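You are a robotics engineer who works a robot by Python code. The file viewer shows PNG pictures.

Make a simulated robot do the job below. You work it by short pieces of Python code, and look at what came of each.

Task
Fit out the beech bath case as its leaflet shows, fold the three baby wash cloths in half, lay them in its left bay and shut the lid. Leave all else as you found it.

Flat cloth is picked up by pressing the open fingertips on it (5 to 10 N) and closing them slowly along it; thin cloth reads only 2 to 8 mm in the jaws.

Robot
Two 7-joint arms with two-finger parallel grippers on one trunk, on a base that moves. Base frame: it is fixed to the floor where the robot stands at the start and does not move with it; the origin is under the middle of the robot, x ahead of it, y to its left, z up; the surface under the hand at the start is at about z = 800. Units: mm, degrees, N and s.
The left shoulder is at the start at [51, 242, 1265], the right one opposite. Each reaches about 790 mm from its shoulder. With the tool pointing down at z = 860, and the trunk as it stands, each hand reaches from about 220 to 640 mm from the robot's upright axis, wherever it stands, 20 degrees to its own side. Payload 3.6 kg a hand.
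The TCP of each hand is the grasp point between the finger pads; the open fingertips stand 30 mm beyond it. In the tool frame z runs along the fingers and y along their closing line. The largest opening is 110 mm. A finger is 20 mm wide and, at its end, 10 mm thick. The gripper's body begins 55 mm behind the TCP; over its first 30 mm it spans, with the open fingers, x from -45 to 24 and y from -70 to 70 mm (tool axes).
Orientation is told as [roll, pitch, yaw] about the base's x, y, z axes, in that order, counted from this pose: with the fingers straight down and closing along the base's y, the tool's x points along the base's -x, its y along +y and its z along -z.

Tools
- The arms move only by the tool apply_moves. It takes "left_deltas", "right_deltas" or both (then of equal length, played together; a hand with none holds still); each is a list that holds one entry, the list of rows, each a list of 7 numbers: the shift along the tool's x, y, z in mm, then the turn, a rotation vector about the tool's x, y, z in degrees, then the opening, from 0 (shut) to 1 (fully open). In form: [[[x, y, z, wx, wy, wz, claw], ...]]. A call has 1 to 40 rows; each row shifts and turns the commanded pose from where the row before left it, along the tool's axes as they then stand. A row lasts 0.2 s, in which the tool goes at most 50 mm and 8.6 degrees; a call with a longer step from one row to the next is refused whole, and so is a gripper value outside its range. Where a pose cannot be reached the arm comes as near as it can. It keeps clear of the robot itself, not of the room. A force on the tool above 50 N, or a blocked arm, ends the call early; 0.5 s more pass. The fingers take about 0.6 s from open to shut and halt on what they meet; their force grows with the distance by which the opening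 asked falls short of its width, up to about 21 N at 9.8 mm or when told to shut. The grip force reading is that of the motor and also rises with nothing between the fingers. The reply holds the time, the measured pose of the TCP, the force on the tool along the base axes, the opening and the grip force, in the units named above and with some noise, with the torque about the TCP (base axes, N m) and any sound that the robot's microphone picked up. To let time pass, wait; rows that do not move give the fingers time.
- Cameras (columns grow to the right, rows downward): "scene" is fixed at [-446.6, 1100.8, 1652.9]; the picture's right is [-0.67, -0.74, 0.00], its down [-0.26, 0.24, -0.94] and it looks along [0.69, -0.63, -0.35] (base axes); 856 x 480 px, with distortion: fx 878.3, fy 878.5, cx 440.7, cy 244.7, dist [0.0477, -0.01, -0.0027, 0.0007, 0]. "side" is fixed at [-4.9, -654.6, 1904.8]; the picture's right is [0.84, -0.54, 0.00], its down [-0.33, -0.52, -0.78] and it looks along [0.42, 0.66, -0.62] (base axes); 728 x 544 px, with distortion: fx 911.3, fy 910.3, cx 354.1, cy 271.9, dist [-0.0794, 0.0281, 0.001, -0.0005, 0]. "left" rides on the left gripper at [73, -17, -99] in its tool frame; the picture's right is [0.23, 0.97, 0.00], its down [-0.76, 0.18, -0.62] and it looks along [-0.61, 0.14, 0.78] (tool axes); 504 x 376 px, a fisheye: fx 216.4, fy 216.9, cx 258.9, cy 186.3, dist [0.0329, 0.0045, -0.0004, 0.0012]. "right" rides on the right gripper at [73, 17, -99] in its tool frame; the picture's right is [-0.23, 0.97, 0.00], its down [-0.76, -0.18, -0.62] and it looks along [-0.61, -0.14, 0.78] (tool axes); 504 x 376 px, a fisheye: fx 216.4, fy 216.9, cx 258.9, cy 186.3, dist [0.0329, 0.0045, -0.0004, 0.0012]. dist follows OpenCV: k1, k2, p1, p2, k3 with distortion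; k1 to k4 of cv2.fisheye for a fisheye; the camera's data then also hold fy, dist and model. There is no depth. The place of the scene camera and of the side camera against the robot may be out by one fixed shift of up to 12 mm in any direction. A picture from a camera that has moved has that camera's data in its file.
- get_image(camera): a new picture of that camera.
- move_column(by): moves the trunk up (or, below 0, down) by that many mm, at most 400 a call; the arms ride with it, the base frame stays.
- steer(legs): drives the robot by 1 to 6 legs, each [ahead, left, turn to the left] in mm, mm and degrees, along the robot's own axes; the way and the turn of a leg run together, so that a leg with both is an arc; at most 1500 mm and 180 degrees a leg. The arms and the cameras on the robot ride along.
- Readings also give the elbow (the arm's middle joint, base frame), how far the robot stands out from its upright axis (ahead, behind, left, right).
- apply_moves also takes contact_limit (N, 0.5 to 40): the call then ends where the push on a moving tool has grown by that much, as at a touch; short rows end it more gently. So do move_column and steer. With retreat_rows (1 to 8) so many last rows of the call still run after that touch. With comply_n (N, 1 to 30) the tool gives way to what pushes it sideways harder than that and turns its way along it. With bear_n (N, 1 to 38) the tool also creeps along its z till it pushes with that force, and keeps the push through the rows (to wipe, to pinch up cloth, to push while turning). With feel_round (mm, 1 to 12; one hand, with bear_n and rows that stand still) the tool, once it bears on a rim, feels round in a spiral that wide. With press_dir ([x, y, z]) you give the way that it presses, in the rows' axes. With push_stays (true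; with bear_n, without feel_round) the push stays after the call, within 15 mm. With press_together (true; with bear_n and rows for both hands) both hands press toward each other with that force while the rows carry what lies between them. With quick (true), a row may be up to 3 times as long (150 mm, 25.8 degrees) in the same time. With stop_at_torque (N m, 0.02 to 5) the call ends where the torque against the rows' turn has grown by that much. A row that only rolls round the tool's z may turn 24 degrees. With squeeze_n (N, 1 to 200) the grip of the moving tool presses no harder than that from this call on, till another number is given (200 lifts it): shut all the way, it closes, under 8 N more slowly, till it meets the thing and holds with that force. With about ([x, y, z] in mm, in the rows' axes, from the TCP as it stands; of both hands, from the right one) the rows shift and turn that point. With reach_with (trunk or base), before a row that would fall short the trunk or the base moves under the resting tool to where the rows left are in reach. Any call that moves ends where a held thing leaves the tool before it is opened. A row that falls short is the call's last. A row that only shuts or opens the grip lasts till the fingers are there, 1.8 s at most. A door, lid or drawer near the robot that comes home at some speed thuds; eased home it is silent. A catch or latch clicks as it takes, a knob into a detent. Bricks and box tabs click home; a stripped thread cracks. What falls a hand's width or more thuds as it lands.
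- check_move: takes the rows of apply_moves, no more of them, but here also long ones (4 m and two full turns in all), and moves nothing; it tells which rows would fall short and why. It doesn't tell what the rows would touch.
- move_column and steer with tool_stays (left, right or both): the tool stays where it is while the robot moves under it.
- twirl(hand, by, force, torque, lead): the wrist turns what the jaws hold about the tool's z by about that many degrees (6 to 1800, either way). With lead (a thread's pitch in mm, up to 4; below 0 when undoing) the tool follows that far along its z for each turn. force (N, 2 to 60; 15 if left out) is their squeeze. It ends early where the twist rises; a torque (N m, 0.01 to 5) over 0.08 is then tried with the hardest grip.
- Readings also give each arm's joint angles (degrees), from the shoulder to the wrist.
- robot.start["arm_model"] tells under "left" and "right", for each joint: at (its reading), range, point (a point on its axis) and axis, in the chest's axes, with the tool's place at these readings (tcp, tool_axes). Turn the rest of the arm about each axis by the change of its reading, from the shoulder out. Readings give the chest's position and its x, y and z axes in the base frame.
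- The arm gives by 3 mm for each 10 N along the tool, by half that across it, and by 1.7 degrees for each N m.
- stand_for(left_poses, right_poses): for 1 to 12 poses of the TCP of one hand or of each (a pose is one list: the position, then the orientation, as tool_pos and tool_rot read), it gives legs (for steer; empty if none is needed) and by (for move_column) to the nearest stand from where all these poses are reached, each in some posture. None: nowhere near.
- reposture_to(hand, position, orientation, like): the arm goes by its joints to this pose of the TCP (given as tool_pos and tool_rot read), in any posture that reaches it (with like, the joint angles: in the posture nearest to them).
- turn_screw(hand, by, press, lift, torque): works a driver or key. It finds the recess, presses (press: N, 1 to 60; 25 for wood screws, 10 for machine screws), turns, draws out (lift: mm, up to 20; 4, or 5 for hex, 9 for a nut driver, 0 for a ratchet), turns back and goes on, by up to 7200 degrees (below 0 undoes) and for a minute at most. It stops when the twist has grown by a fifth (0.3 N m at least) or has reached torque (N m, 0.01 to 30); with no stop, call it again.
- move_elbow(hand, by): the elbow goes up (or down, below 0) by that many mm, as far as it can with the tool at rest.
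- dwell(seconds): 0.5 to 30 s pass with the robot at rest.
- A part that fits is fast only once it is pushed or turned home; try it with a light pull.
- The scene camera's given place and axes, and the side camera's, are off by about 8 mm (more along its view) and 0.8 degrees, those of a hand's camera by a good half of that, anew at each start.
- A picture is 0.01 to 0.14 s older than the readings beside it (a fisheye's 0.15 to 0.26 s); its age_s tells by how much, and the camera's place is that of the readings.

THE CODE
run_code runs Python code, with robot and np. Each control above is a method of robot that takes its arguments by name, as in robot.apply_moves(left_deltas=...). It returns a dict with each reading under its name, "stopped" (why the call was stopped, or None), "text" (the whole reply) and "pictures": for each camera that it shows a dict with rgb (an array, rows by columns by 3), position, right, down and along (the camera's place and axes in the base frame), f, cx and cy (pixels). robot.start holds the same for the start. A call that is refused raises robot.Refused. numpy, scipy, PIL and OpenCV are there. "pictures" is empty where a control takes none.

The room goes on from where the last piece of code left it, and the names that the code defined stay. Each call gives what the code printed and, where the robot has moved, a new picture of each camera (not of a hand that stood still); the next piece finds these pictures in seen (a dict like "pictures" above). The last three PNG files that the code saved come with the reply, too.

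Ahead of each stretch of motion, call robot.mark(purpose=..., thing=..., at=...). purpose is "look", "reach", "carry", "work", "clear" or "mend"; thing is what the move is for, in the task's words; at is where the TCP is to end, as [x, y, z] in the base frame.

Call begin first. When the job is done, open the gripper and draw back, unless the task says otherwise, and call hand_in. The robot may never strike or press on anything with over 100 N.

Request:
begin()

```text
The code runs in /workdir/runs/start0.
t: 0.0
left_tool_pos: [384.7, 382.6, 1190.2]
left_tool_rot: [-0.4, 0.2, -0.2]
left_ft_force: [0.0, 0.0, 0.0]
left_wrist_torque: [0.0, 0.0, 0.0]
left_grip_width: 109.9
left_grasp_force: 0.0
left_joint angles: [-8.4, 126.4, 12.9, 112.9, 148.5, -88.3, 52.5]
left_elbow: [122.1, 488.9, 1444.1]
right_tool_pos: [461.8, -73.5, 1097.8]
right_tool_rot: [-0.2, 0.5, 0.1]
right_ft_force: [0.0, 0.0, 0.0]
right_wrist_torque: [0.0, 0.0, 0.0]
right_grip_width: 109.9
right_grasp_force: 0.1
right_joint angles: [109.1, 22.1, -104.3, 95.7, -106.4, 96.5, -138.5]
right_elbow: [343.0, -333.1, 1332.0]
trunk travel left (down, up): [-380.0, 383.0]
robot x, y, heading: [-1.8, -0.7, 0.1]
stands out: [520.0, 310.0, 570.0, 400.0]
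chest position: [31.3, 0.3, 1266.1]
chest axes: [[0.9963, 0.0, -0.0859], [0.0, 1.0, -0.0001], [0.0859, 0.0001, 0.9963]]
at 0 s; pictures: scene, right, left, side
```

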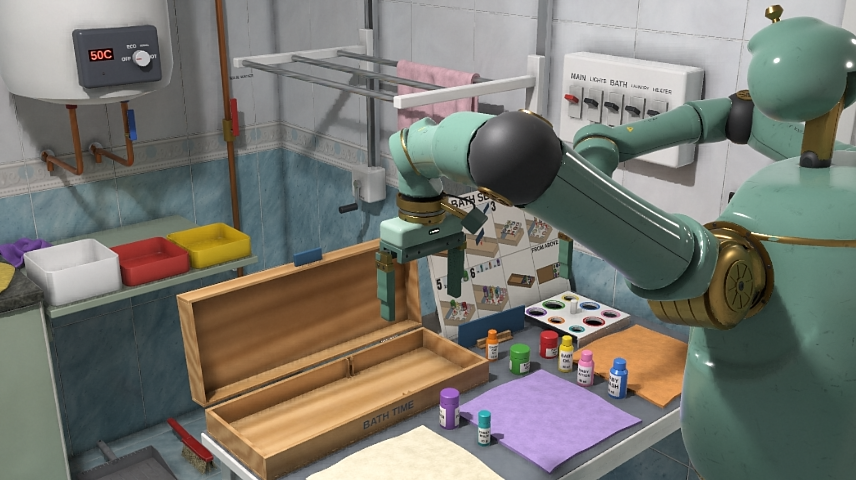

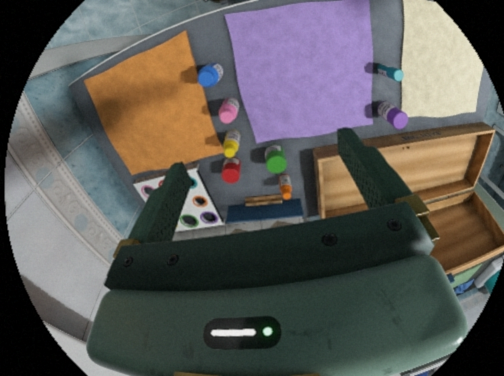

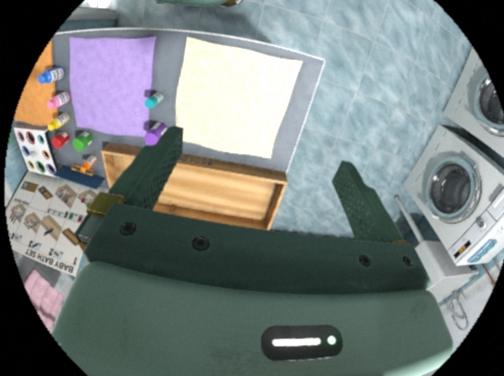

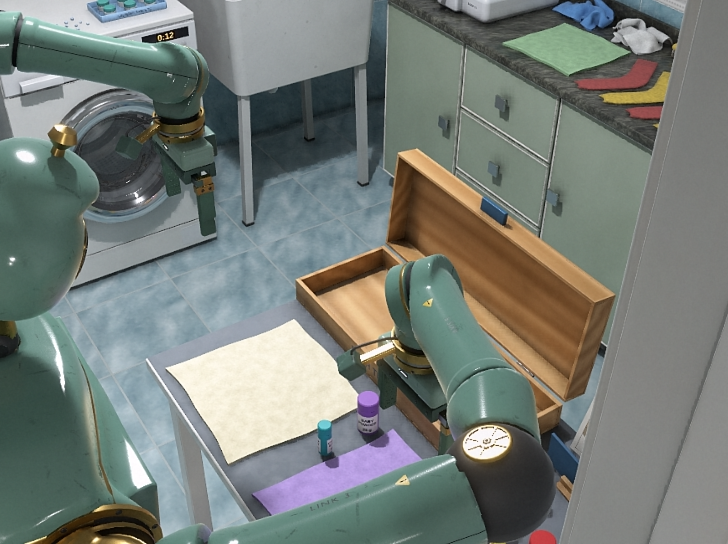

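```python
from PIL import Image
import cv2, os
print(robot.start.keys())
P=robot.start['pictures']
for k,v in P.items():
    print(k,{a:(b if a!='rgb' else b.shape) for a,b in v.items()})
print(robot.start['arm_model'])
def crop(p,box,s,name):
    im=Image.fromarray(p['rgb'] if isinstance(p,dict) else p).crop(box)
    im=im.resize((int(im.width*s),int(im.height*s)),Image.LANCZOS); im.save(name)
crop(P['scene'],(400,170,700,480),4,'a.png')
crop(P['scene'],(160,220,520,480),3.5,'b.png')
crop(P['right'],(70,0,420,250),4,'c.png')
print([m for m in dir(robot) if not m.startswith('_')])
```

```text
dict_keys(['stopped', 'text', 't', 'left_tool_pos', 'left_tool_rot', 'left_ft_force', 'left_wrist_torque', 'left_grip_width', 'left_grasp_force', 'left_joint angles', 'left_elbow', 'right_tool_pos', 'right_tool_rot', 'right_ft_force', 'right_wrist_torque', 'right_grip_width', 'right_grasp_force', 'right_joint angles', 'right_elbow', 'trunk travel left (down, up)', 'robot x, y, heading', 'stands out', 'chest position', 'chest axes', 'pictures', 'arm_model'])
scene {'position': array([-446.6, 1100.8, 1652.9]), 'right': array([-0.672 , -0.7406,  0.    ]), 'down': array([-0.2623,  0.238 , -0.9352]), 'along': array([ 0.6926, -0.6284, -0.3542]), 'f': 878.3, 'cx': 440.7, 'cy': 244.7, 'fy': 878.5, 'dist': array([ 0.0477, -0.01  , -0.0027,  0.0007,  0.    ]), 'model': 'radial', 'age_s': 0.047, 'rgb': (480, 856, 3)}
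right {'position': array([ 389.4,  -56.2, 1197.4]), 'right': array([ 0.2241,  0.9746, -0.0077]), 'down': array([ 0.7688, -0.172 ,  0.6159]), 'along': array([ 0.5989, -0.1439, -0.7878]), 'f': 216.4, 'cx': 258.9, 'cy': 186.3, 'fy': 216.9, 'dist': array([ 0.0329,  0.0045, -0.0004,  0.0012]), 'model': 'fisheye', 'age_s': 0.218, 'rgb': (376, 504, 3)}
left {'position': array([ 311.3,  366.5, 1289.9]), 'right': array([-0.2263,  0.974 , -0.0071]), 'down': array([0.7645, 0.1821, 0.6185]), 'along': array([ 0.6037,  0.1345, -0.7859]), 'f': 216.4, 'cx': 258.9, 'cy': 186.3, 'fy': 216.9, 'dist': array([ 0.0329,  0.0045, -0.0004,  0.0012]), 'model': 'fisheye', 'age_s': 0.209, 'rgb': (376, 504, 3)}
side {'position': array([  -4.9, -654.6, 1904.8]), 'right': array([ 0.8445, -0.5355,  0.    ]), 'down': array([-0.3326, -0.5246, -0.7837]), 'along': array([ 0.4196,  0.6618, -0.6212]), 'f': 911.3, 'cx': 354.1, 'cy': 271.9, 'fy': 910.3, 'dist': array([-0.0794,  0.0281,  0.001 , -0.0005,  0.    ]), 'model': 'radial', 'age_s': 0.017, 'rgb': (544, 728, 3)}
{'left': {'at': [-8.42, 126.44, 12.87, 112.88, 148.54, -88.35, 52.47], 'range': [[-66.0, 170.0], [-23.0, 147.0], [-147.0, 147.0], [2.0, 144.0], [-164.0, 164.0], [-164.0, 164.0], [-172.0, 172.0]], 'point': [[19.4, 173.5, 0.2], [19.4, 241.5, 0.3], [27.5, 316.8, 55.3], [75.3, 488.7, 184.6], [169.9, 468.7, 182.7], [342.0, 383.6, 144.3], [346.6, 383.2, 89.5]], 'axis': [[0.0, -1.0, -0.0001], [0.9893, 0.0, -0.146], [-0.0867, -0.8044, -0.5877], [0.1058, 0.5791, -0.8083], [-0.8789, 0.4346, 0.1963], [-0.7279, -0.5221, 0.4445], [-0.0833, 0.0066, 0.9965]], 'slides': [False, False, False, False, False, False, False], 'tcp': [357.9, 382.4, -45.1], 'tool_axes': [[-0.9965, 0.0032, -0.0834], [0.0037, 1.0, -0.0063], [0.0833, -0.0066, -0.9965]]}, 'right': {'at':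 [109.15, 22.1, -104.29, 95.72, -106.43, 96.52, -138.52], 'range': [[-66.0, 170.0], [-23.0, 147.0], [-147.0, 147.0], [2.0, 144.0], [-164.0, 164.0], [-164.0, 164.0], [-172.0, 172.0]], 'point': [[19.4, -173.8, 0.2], [19.4, -241.9, 0.2], [101.3, -277.1, 28.7], [304.8, -333.1, 91.8], [362.5, -255.6, 87.1], [428.3, -73.3, 59.1], [432.5, -73.5, 4.3]], 'axis': [[0.0, -1.0, -0.0001], [0.3284, 0.0001, -0.9445], [0.8751, -0.3763, 0.3043], [-0.2306, 0.2285, 0.9458], [0.3361, 0.9309, -0.143], [-0.5339, 0.6463, -0.5452], [0.0769, -0.0036, -0.997]], 'slides': [False, False, False, False, False, False, False], 'tcp': [442.9, -74.0, -130.3], 'tool_axes': [[-0.997, -0.001, -0.0769], [-0.0007, 1.0, -0.0037], [0.0769, -0.0036, -0.997]]}}
['Refused', 'start']
at 0 s; pictures: a.png, b.png, c.png
```

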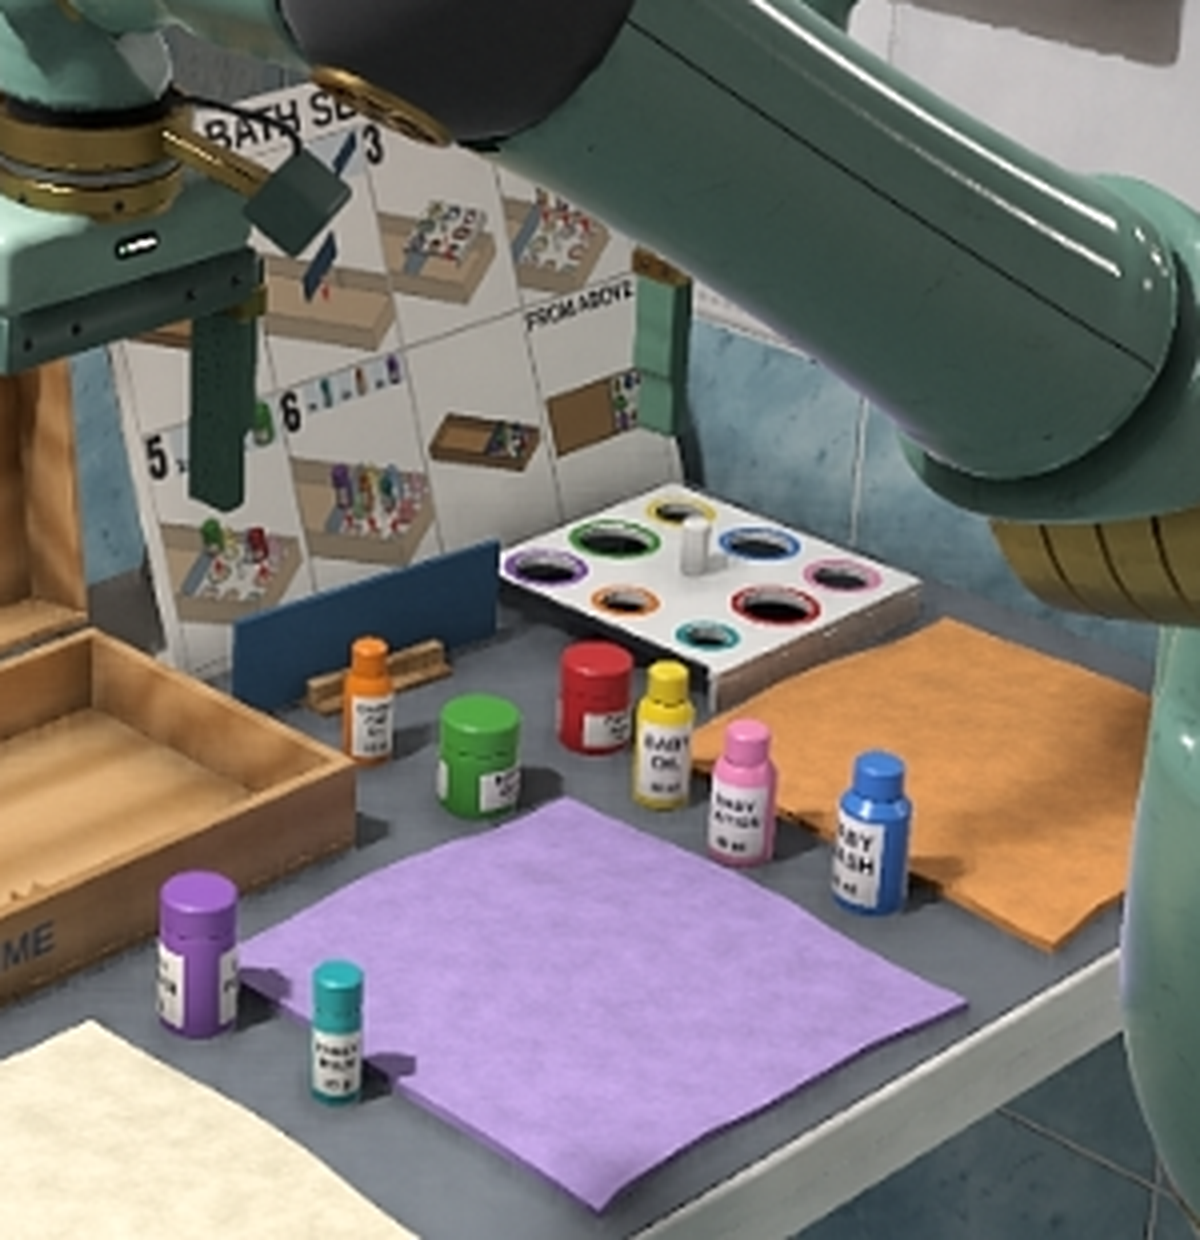

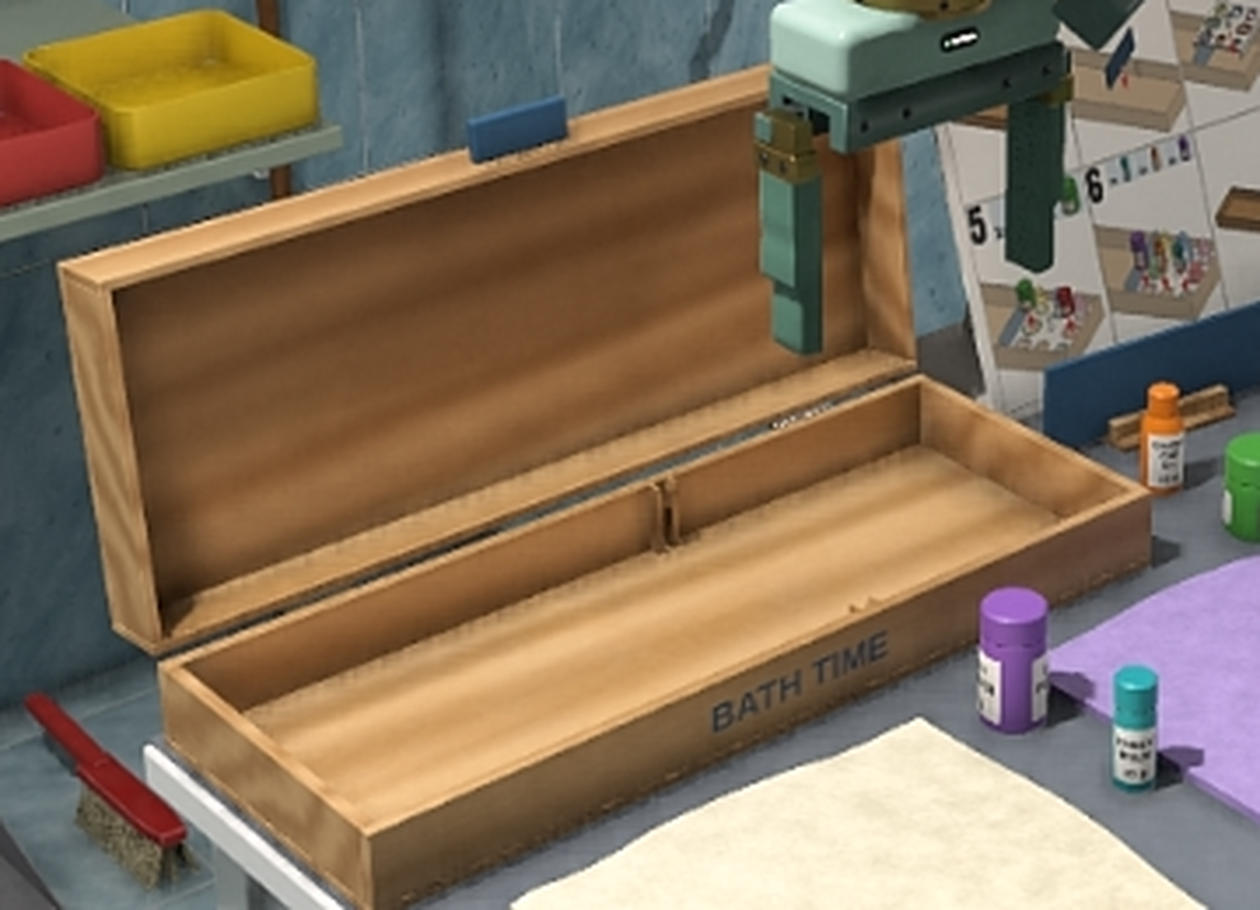

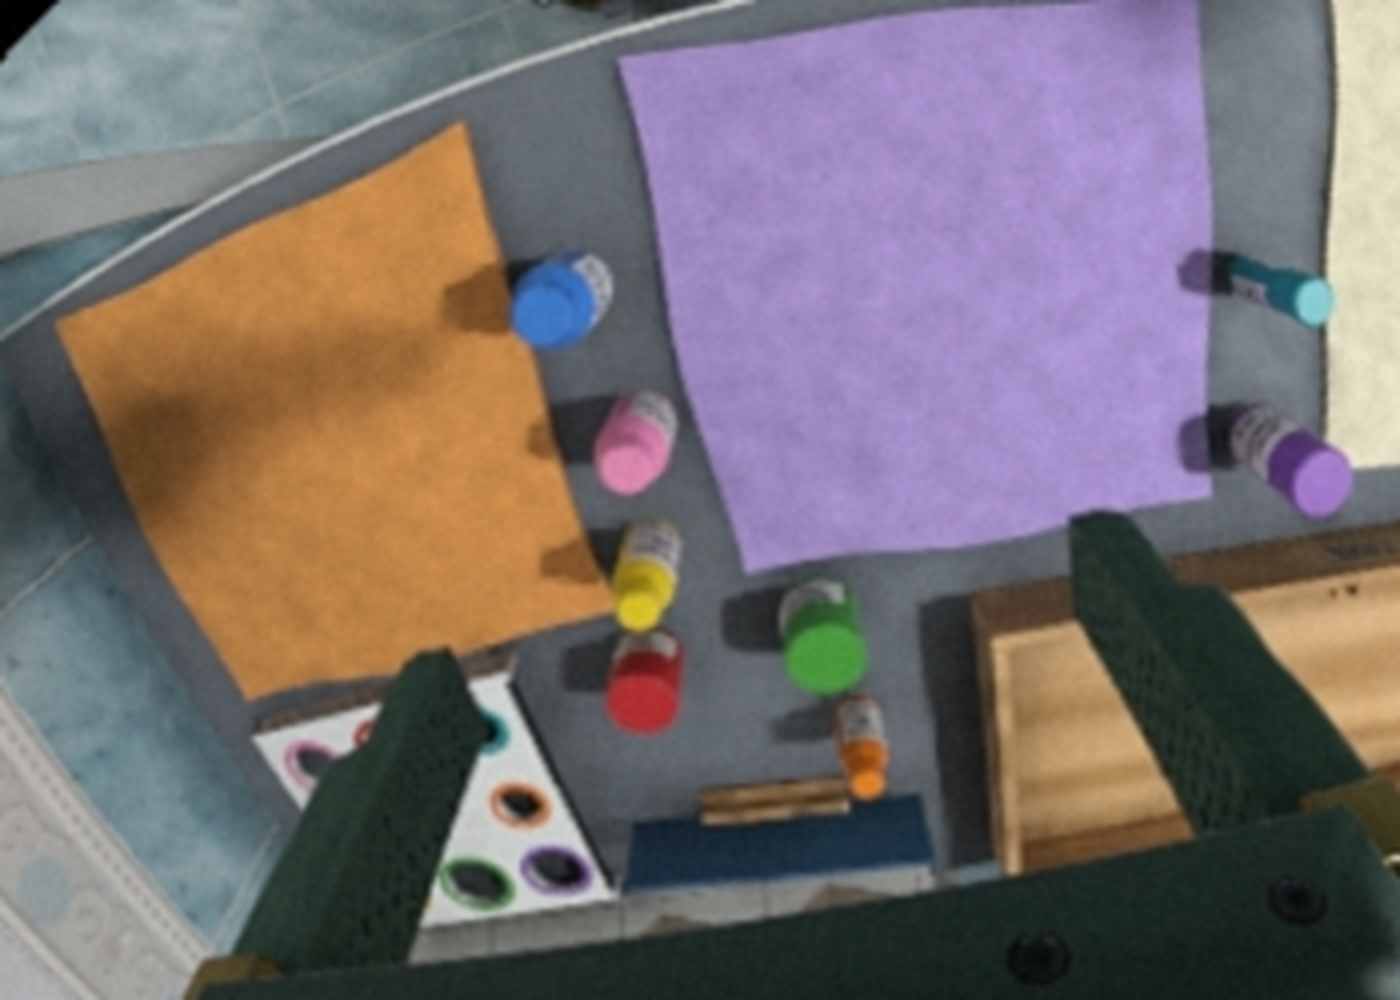

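```python
from scipy.spatial.transform import Rotation as Rot
from scipy.optimize import least_squares
def camR(p): return np.array([p['right'],p['down'],p['along']],float)
def proj(p,X):
    X=np.asarray(X,float); sh=X.shape[:-1]; X=X.reshape(-1,3)
    c=(X-p['position'])@camR(p).T
    d=p['dist']
    if p['model']=='fisheye':
        r=np.hypot(c[:,0],c[:,1]); th=np.arctan2(r,c[:,2])
        td=th*(1+d[0]*th**2+d[1]*th**4+d[2]*th**6+d[3]*th**8)
        s=td/np.maximum(r,1e-9); x=c[:,0]*s; y=c[:,1]*s
    else:
        a=c[:,0]/c[:,2]; b=c[:,1]/c[:,2]; r2=a*a+b*b
        k=1+d[0]*r2+d[1]*r2**2+d[4]*r2**3
        x=a*k+2*d[2]*a*b+d[3]*(r2+2*a*a); y=b*k+d[2]*(r2+2*b*b)+2*d[3]*a*b
    return np.stack([p['f']*x+p['cx'],p['fy']*y+p['cy']],-1).reshape(sh+(2,))
def ray(p,uv):
    x=(uv[0]-p['cx'])/p['f']; y=(uv[1]-p['cy'])/p['fy']; d=p['dist']
    if p['model']=='fisheye':
        td=np.hypot(x,y); th=td
        for i in range(20): th=td/(1+d[0]*th**2+d[1]*th**4+d[2]*th**6+d[3]*th**8)
        s=np.sin(th)/max(td,1e-9); v=np.array([x*s,y*s,np.cos(th)])
    else:
        a,b=x,y
        for i in range(20):
            r2=a*a+b*b;k=1+d[0]*r2+d[1]*r2**2+d[4]*r2**3
            a,b=(x-2*d[2]*a*b-d[3]*(r2+2*a*a))/k,(y-d[2]*(r2+2*b*b)-2*d[3]*a*b)/k
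        v=np.array([a,b,1.]);v/=np.linalg.norm(v)
    return v@camR(p)
def onz(p,uv,z):
    r=ray(p,uv); return p['position']+r*(z-p['position'][2])/r[2]
def tri(obs):
    A=np.zeros((3,3));b=np.zeros(3)
    for p,uv in obs:
        r=ray(p,uv);M=np.eye(3)-np.outer(r,r);A+=M;b+=M@p['position']
    X=np.linalg.solve(A,b)
    return X,[round(float(np.linalg.norm(proj(p,X)-uv)),1) for p,uv in obs]
def planeview(p,O,U,V,w,h,s):
    i,j=np.meshgrid(np.arange(int(w*s))/s,np.arange(int(h*s))/s)
    X=np.array(O,float)+i[...,None]*np.array(U,float)+j[...,None]*np.array(V,float)
    uv=proj(p,X).astype(np.float32)
    return cv2.remap(p['rgb'],uv[...,0],uv[...,1],cv2.INTER_CUBIC)
def ortho(p,z,x0,x1,y0,y1,s,name=None,grid=50):
    # up=+x, right=-y
    im=planeview(p,[x1,y1,z],[0,-1,0],[-1,0,0],y1-y0,x1-x0,s).copy()
    if grid:
        ov=im.copy()
        for x in np.arange(np.ceil(x0/grid)*grid,x1,grid):
            v=int(round((x1-x)*s));cv2.line(ov,(0,v),(im.shape[1],v),(255,255,0),1)
        for y in np.arange(np.ceil(y0/grid)*grid,y1,grid):
            u=int(round((y1-y)*s));cv2.line(ov,(u,0),(u,im.shape[0]),(255,255,0),1)
        im=cv2.addWeighted(im,.72,ov,.28,0)
        for x in np.arange(np.ceil(x0/grid)*grid,x1,grid):
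            cv2.putText(im,str(int(x)),(2,int((x1-x)*s)-2),0,.45,(255,0,0),1)
        for y in np.arange(np.ceil(y0/grid)*grid,y1,grid):
            cv2.putText(im,str(int(y)),(int((y1-y)*s)+2,12),0,.45,(255,0,0),1)
    if name: Image.fromarray(im).save(name)
    return im
np.set_printoptions(precision=1,suppress=True)
ortho(P['right'],800,200,900,-600,600,1.3,'a.png')
ortho(P['left'],800,200,900,-600,600,1.3,'b.png')
ortho(P['scene'],800,200,900,-600,600,1.3,'c.png')
```

```text
at 0 s; pictures: a.png, b.png, c.png
```

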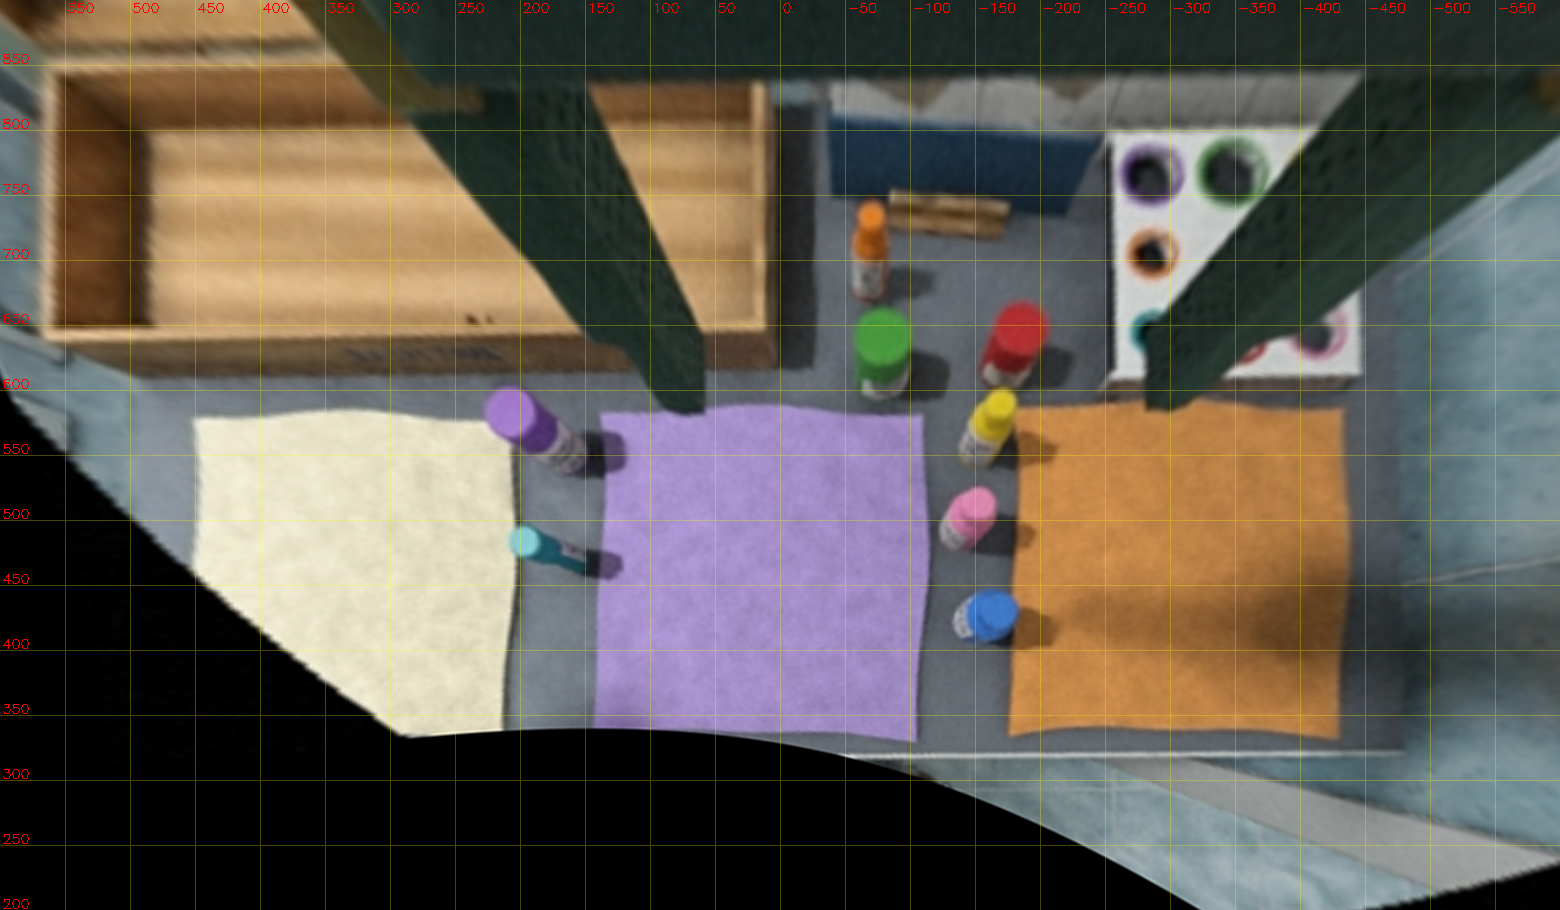

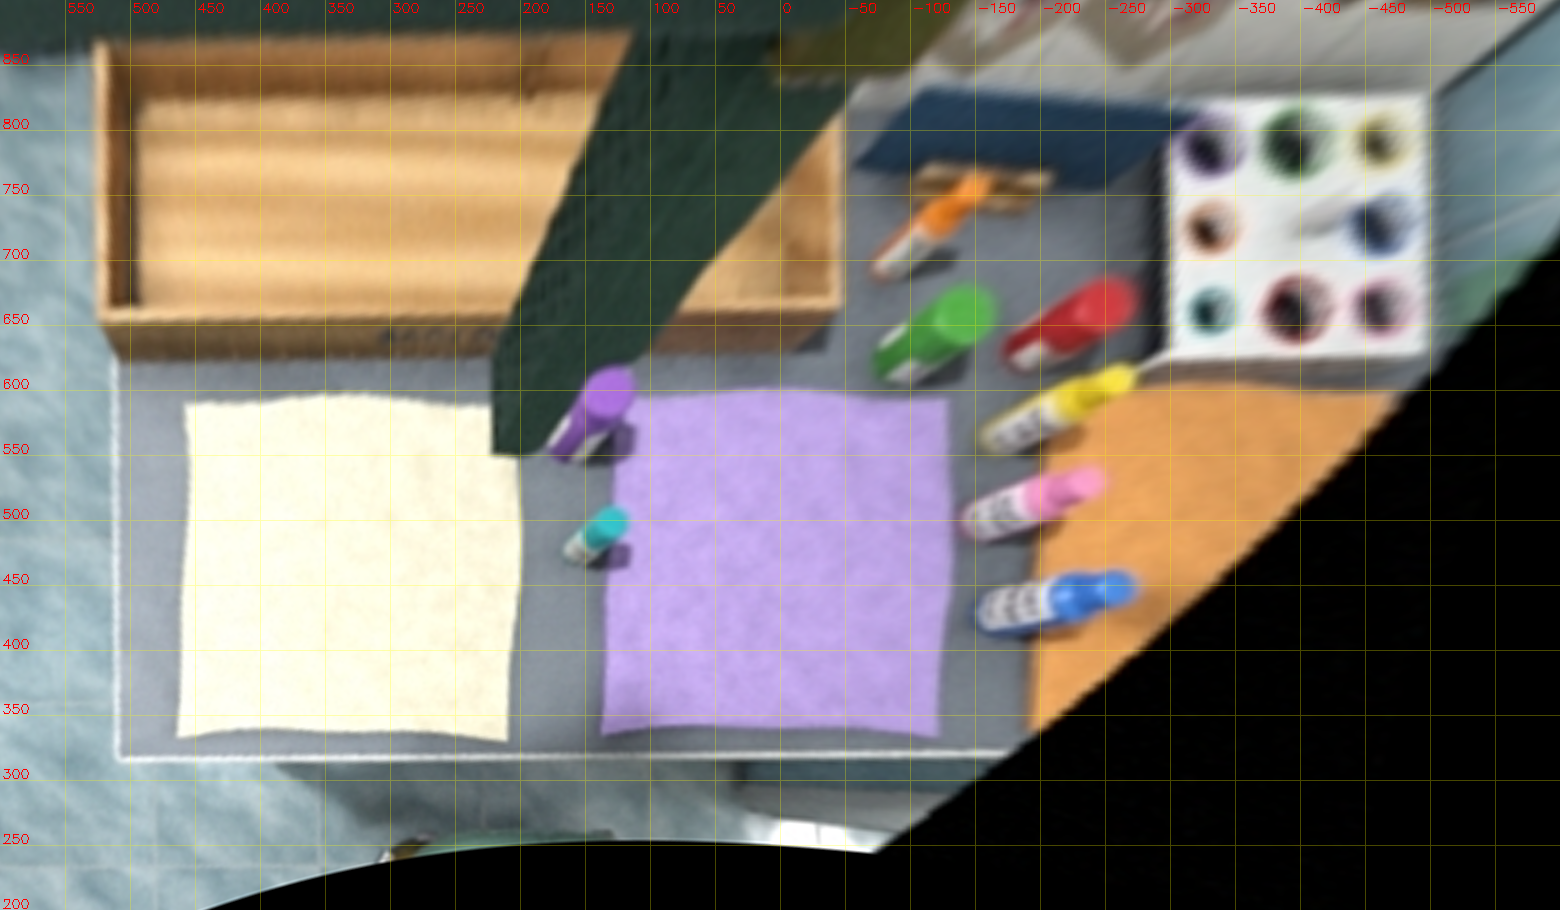

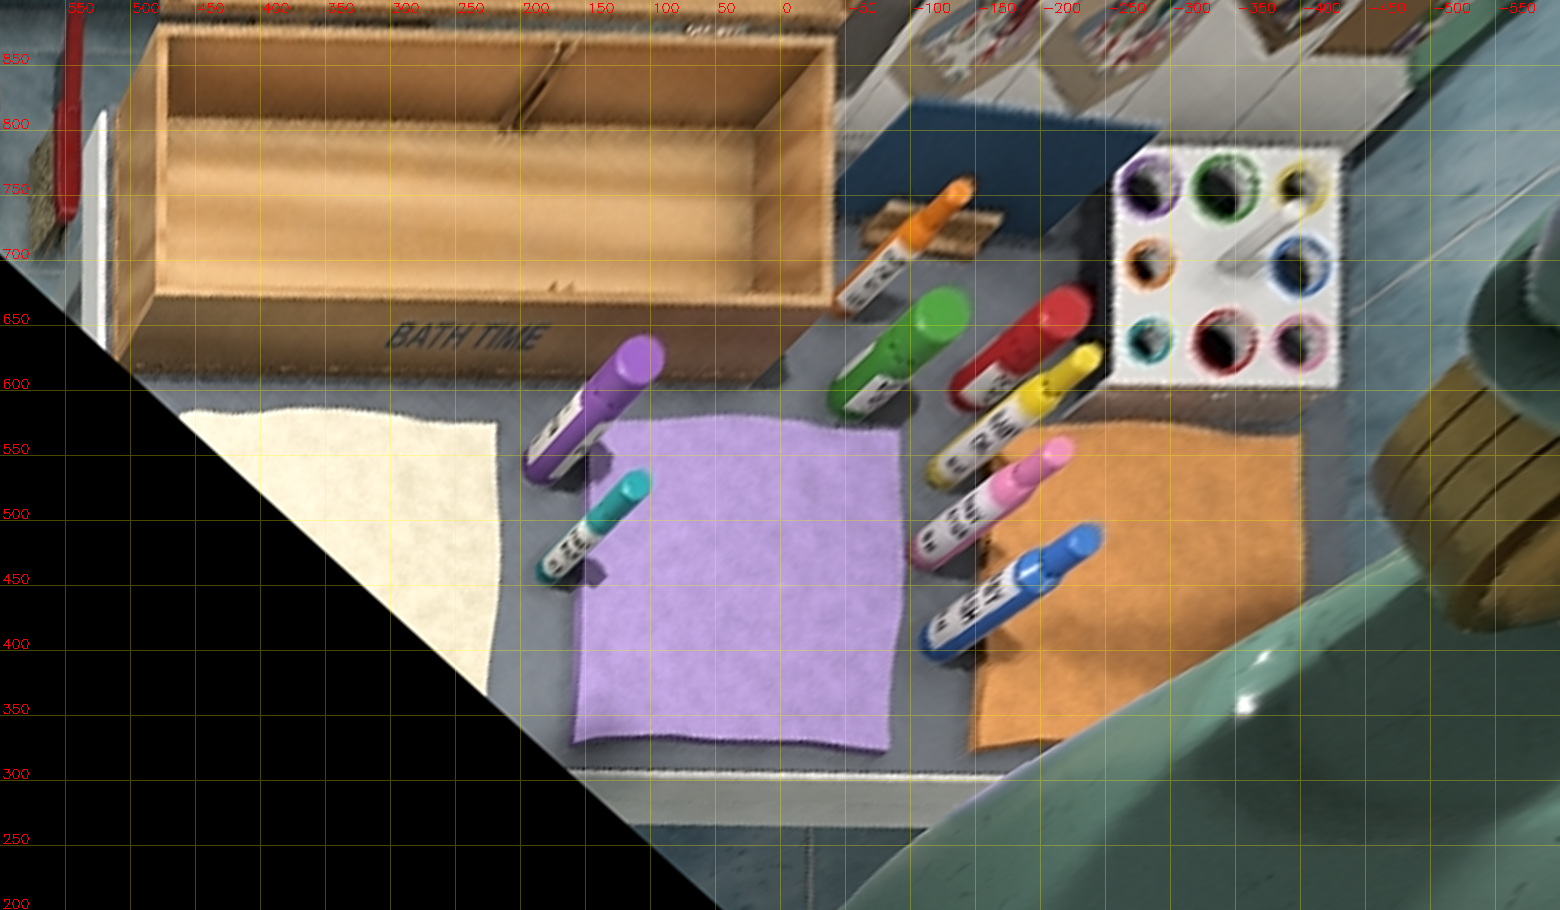

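```python
def grab(cam,n=1):
    ps=[robot.get_image(camera=cam)['pictures'][cam] for i in range(n)]
    p=dict(ps[-1]); 
    if n>1:
        p['rgb']=np.clip(np.mean([q['rgb'].astype(float) for q in ps],0)+.5,0,255).astype(np.uint8)
        p['position']=np.mean([q['position'] for q in ps],0)
        for k in ('right','down','along'):
            v=np.mean([q[k] for q in ps],0); p[k]=v/np.linalg.norm(v)
    return p
S0={c:grab(c,6) for c in ('scene','side','left','right')}
crop(S0['scene'],(420,180,590,350),8,'a.png')
im=Image.fromarray(S0['left']['rgb']).crop((0,150,130,300)).rotate(180).resize((1170,1350),Image.LANCZOS);im.save('b.png')
crop(S0['side'],(250,130,728,544),3,'c.png')
```

```text
at 0 s; pictures: a.png, b.png, c.png
```

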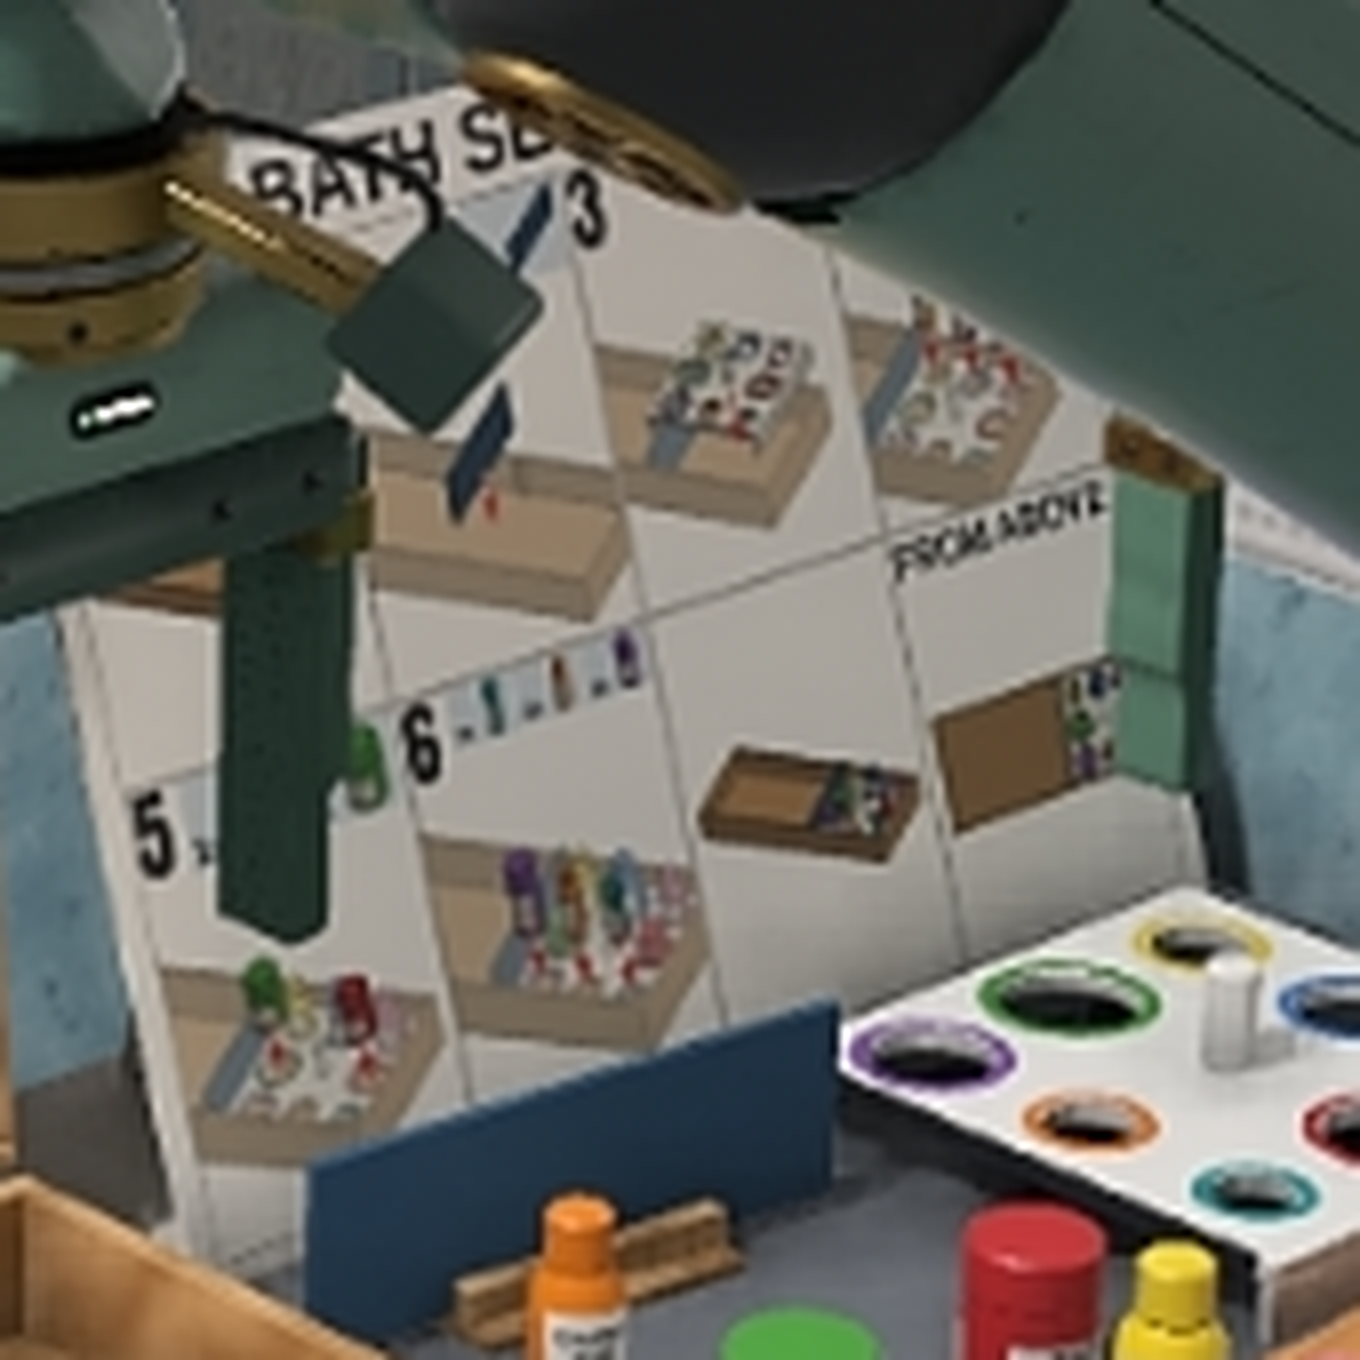

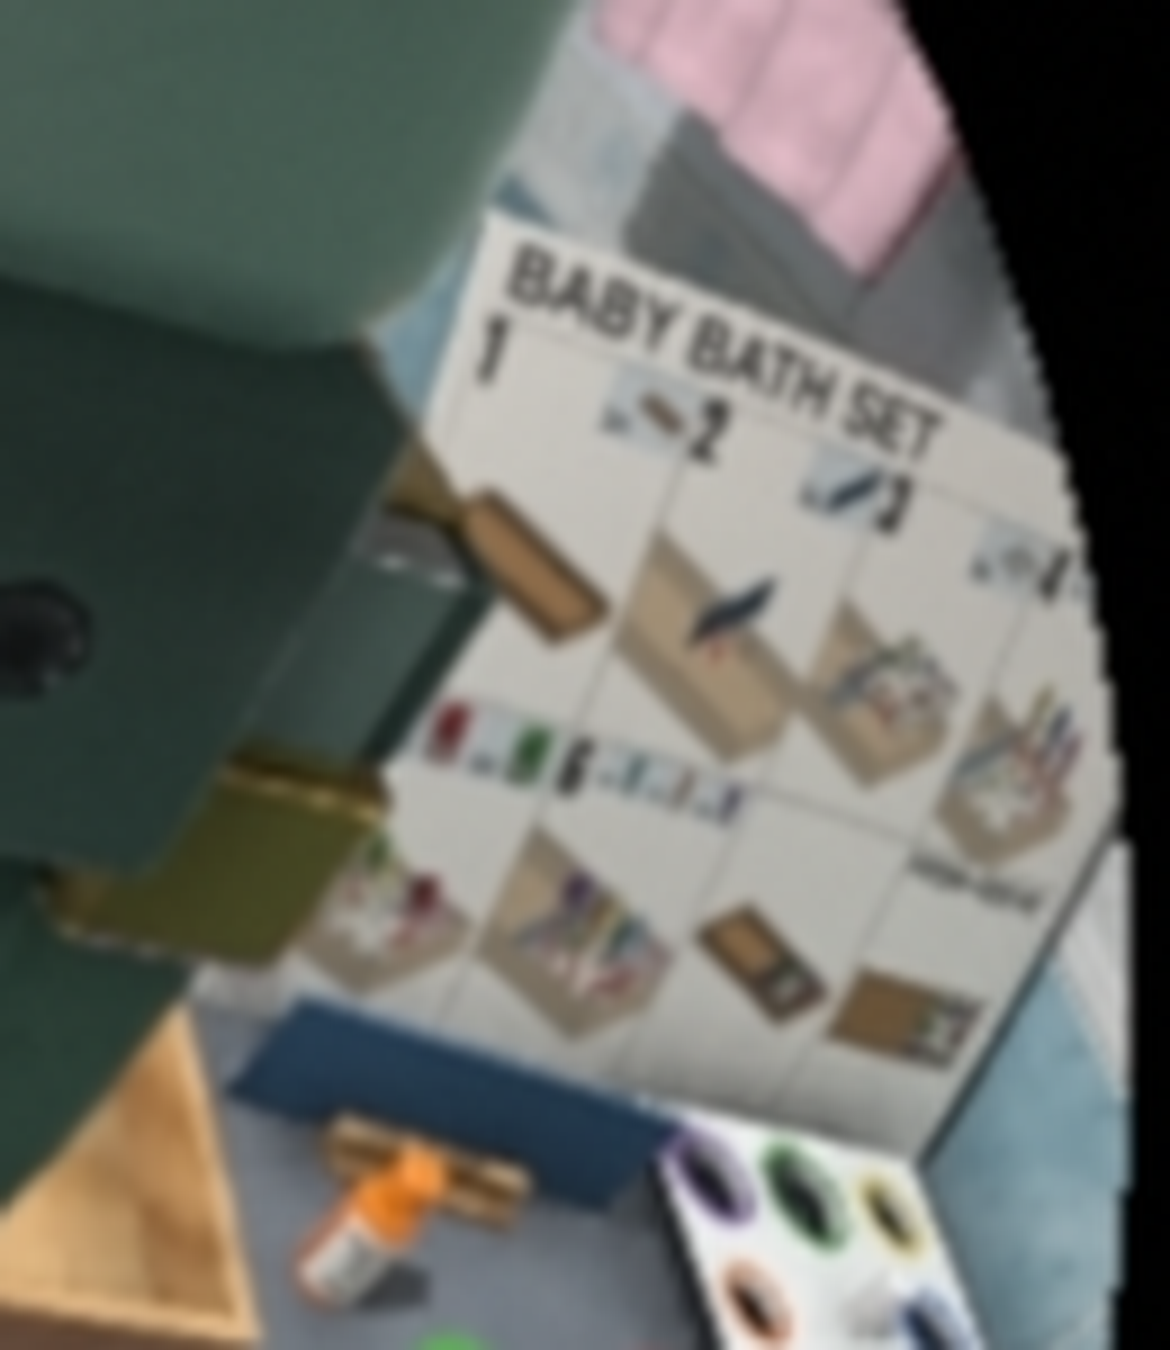

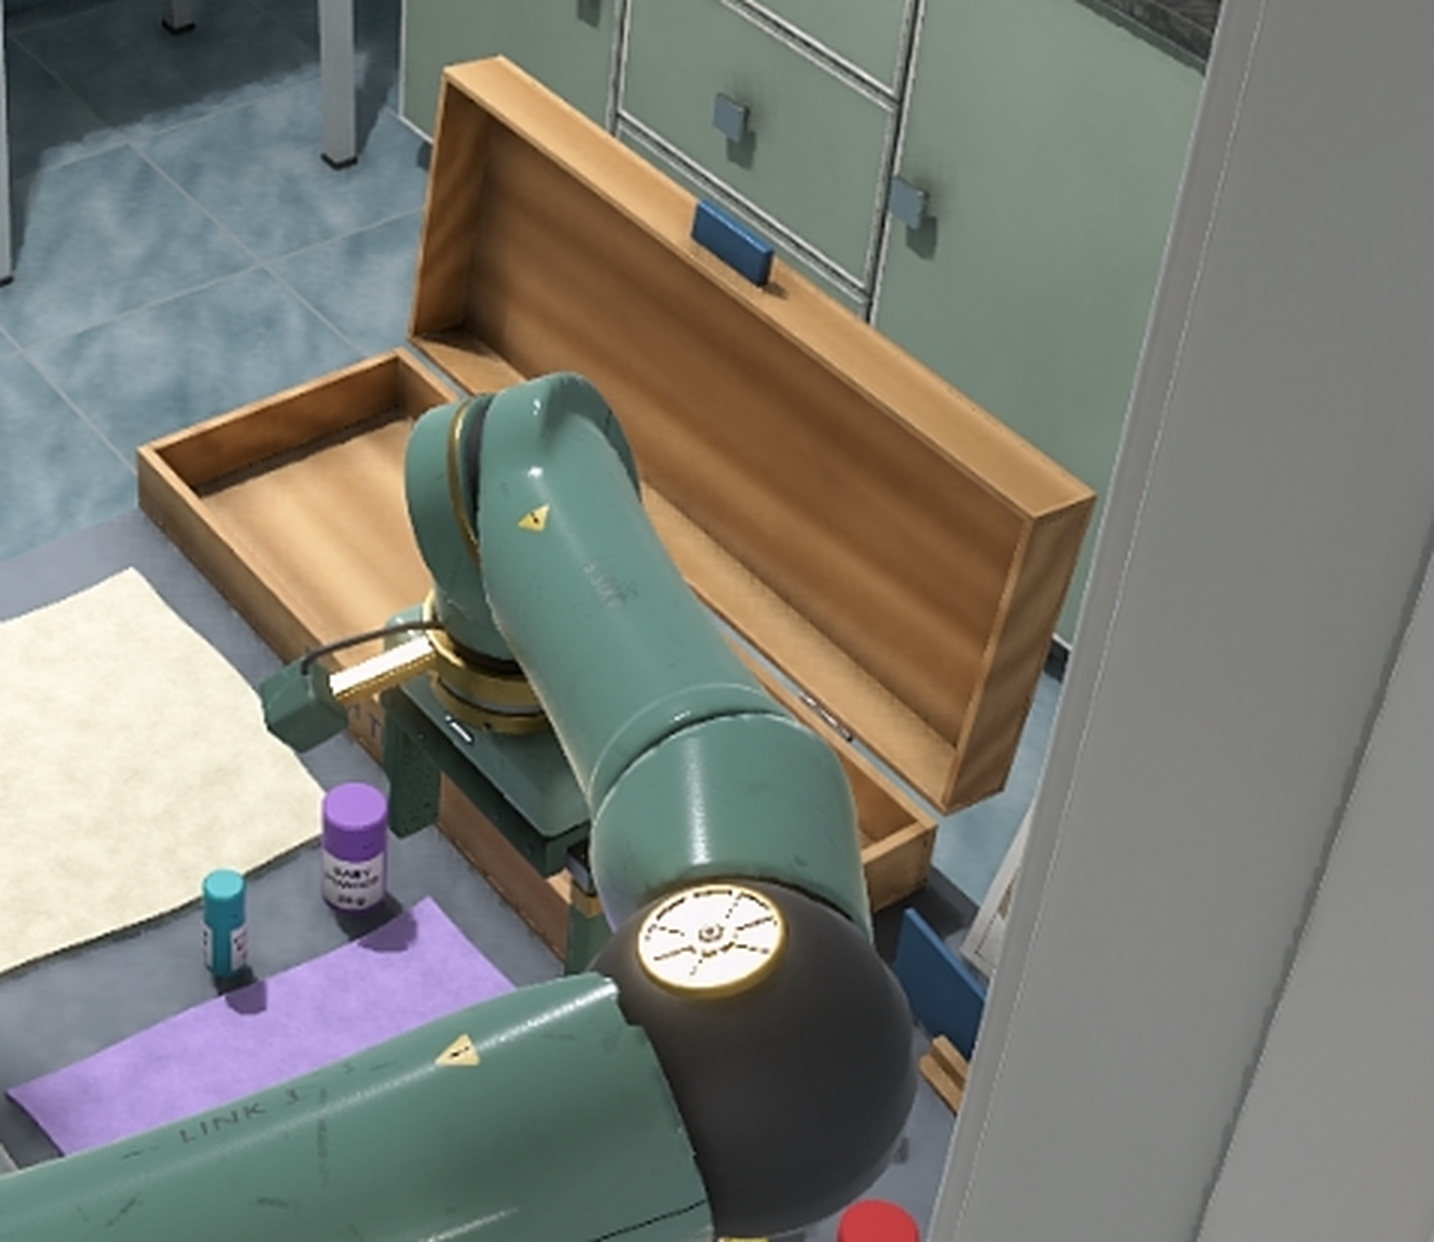

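```python
def gcrop(p,box,s,name=None,step=10,pts=None,gamma=1.0):
    rgb=p['rgb'] if isinstance(p,dict) else p
    x0,y0,x1,y1=box
    W=int((x1-x0)*s);H=int((y1-y0)*s)
    i,j=np.meshgrid(np.arange(W)/s+x0,np.arange(H)/s+y0)
    im=cv2.remap(rgb,i.astype(np.float32),j.astype(np.float32),cv2.INTER_CUBIC)
    if gamma!=1: im=(255*(im/255.)**gamma).astype(np.uint8)
    if step:
        for x in range(int(np.ceil(x0/step)*step),x1,step):
            for y in range(int(np.ceil(y0/step)*step),y1,step):
                cv2.circle(im,(int((x-x0)*s),int((y-y0)*s)),1,(255,255,0),-1)
        for x in range(int(np.ceil(x0/step)*step),x1,step):
            if (x//step)%2==0 or step*s>45: cv2.putText(im,str(x),(int((x-x0)*s)-12,12),0,.42,(255,0,0),1)
        for y in range(int(np.ceil(y0/step)*step),y1,step):
            if (y//step)%2==0 or step*s>45: cv2.putText(im,str(y),(0,int((y-y0)*s)+4),0,.42,(255,0,0),1)
    if pts is not None:
        for q in np.asarray(pts).reshape(-1,2):
            cv2.drawMarker(im,(int(round((q[0]-x0)*s)),int(round((q[1]-y0)*s))),(255,0,255),cv2.MARKER_CROSS,9,1)
    if name: Image.fromarray(im).save(name)
    return im
gcrop(S0['scene'],(160,220,460,480),5,'a.png')
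gcrop(S0['scene'],(420,270,720,480),5,'b.png')
gcrop(S0['side'],(140,130,640,544),3,'c.png')
for poses in ([[740,-120,860,0,0,90]],[[680,-325,860,0,0,0]],[[715,205,860,0,0,0]],[[715,100,860,0,0,90]]):
    print(robot.stand_for(right_poses=poses)['text'])
```

```text
legs: [[225.0, 0.0, 0.0]]
by: -100.0
legs: [[150.0, 0.0, 0.0]]
by: -100.0
legs: [[225.0, 150.0, 0.0], [0.0, 0.0, 15.0]]
by: -100.0
legs: [[225.0, 150.0, 0.0]]
by: -100.0
at 0 s; pictures: scene, side, a.png, b.png, c.png
```

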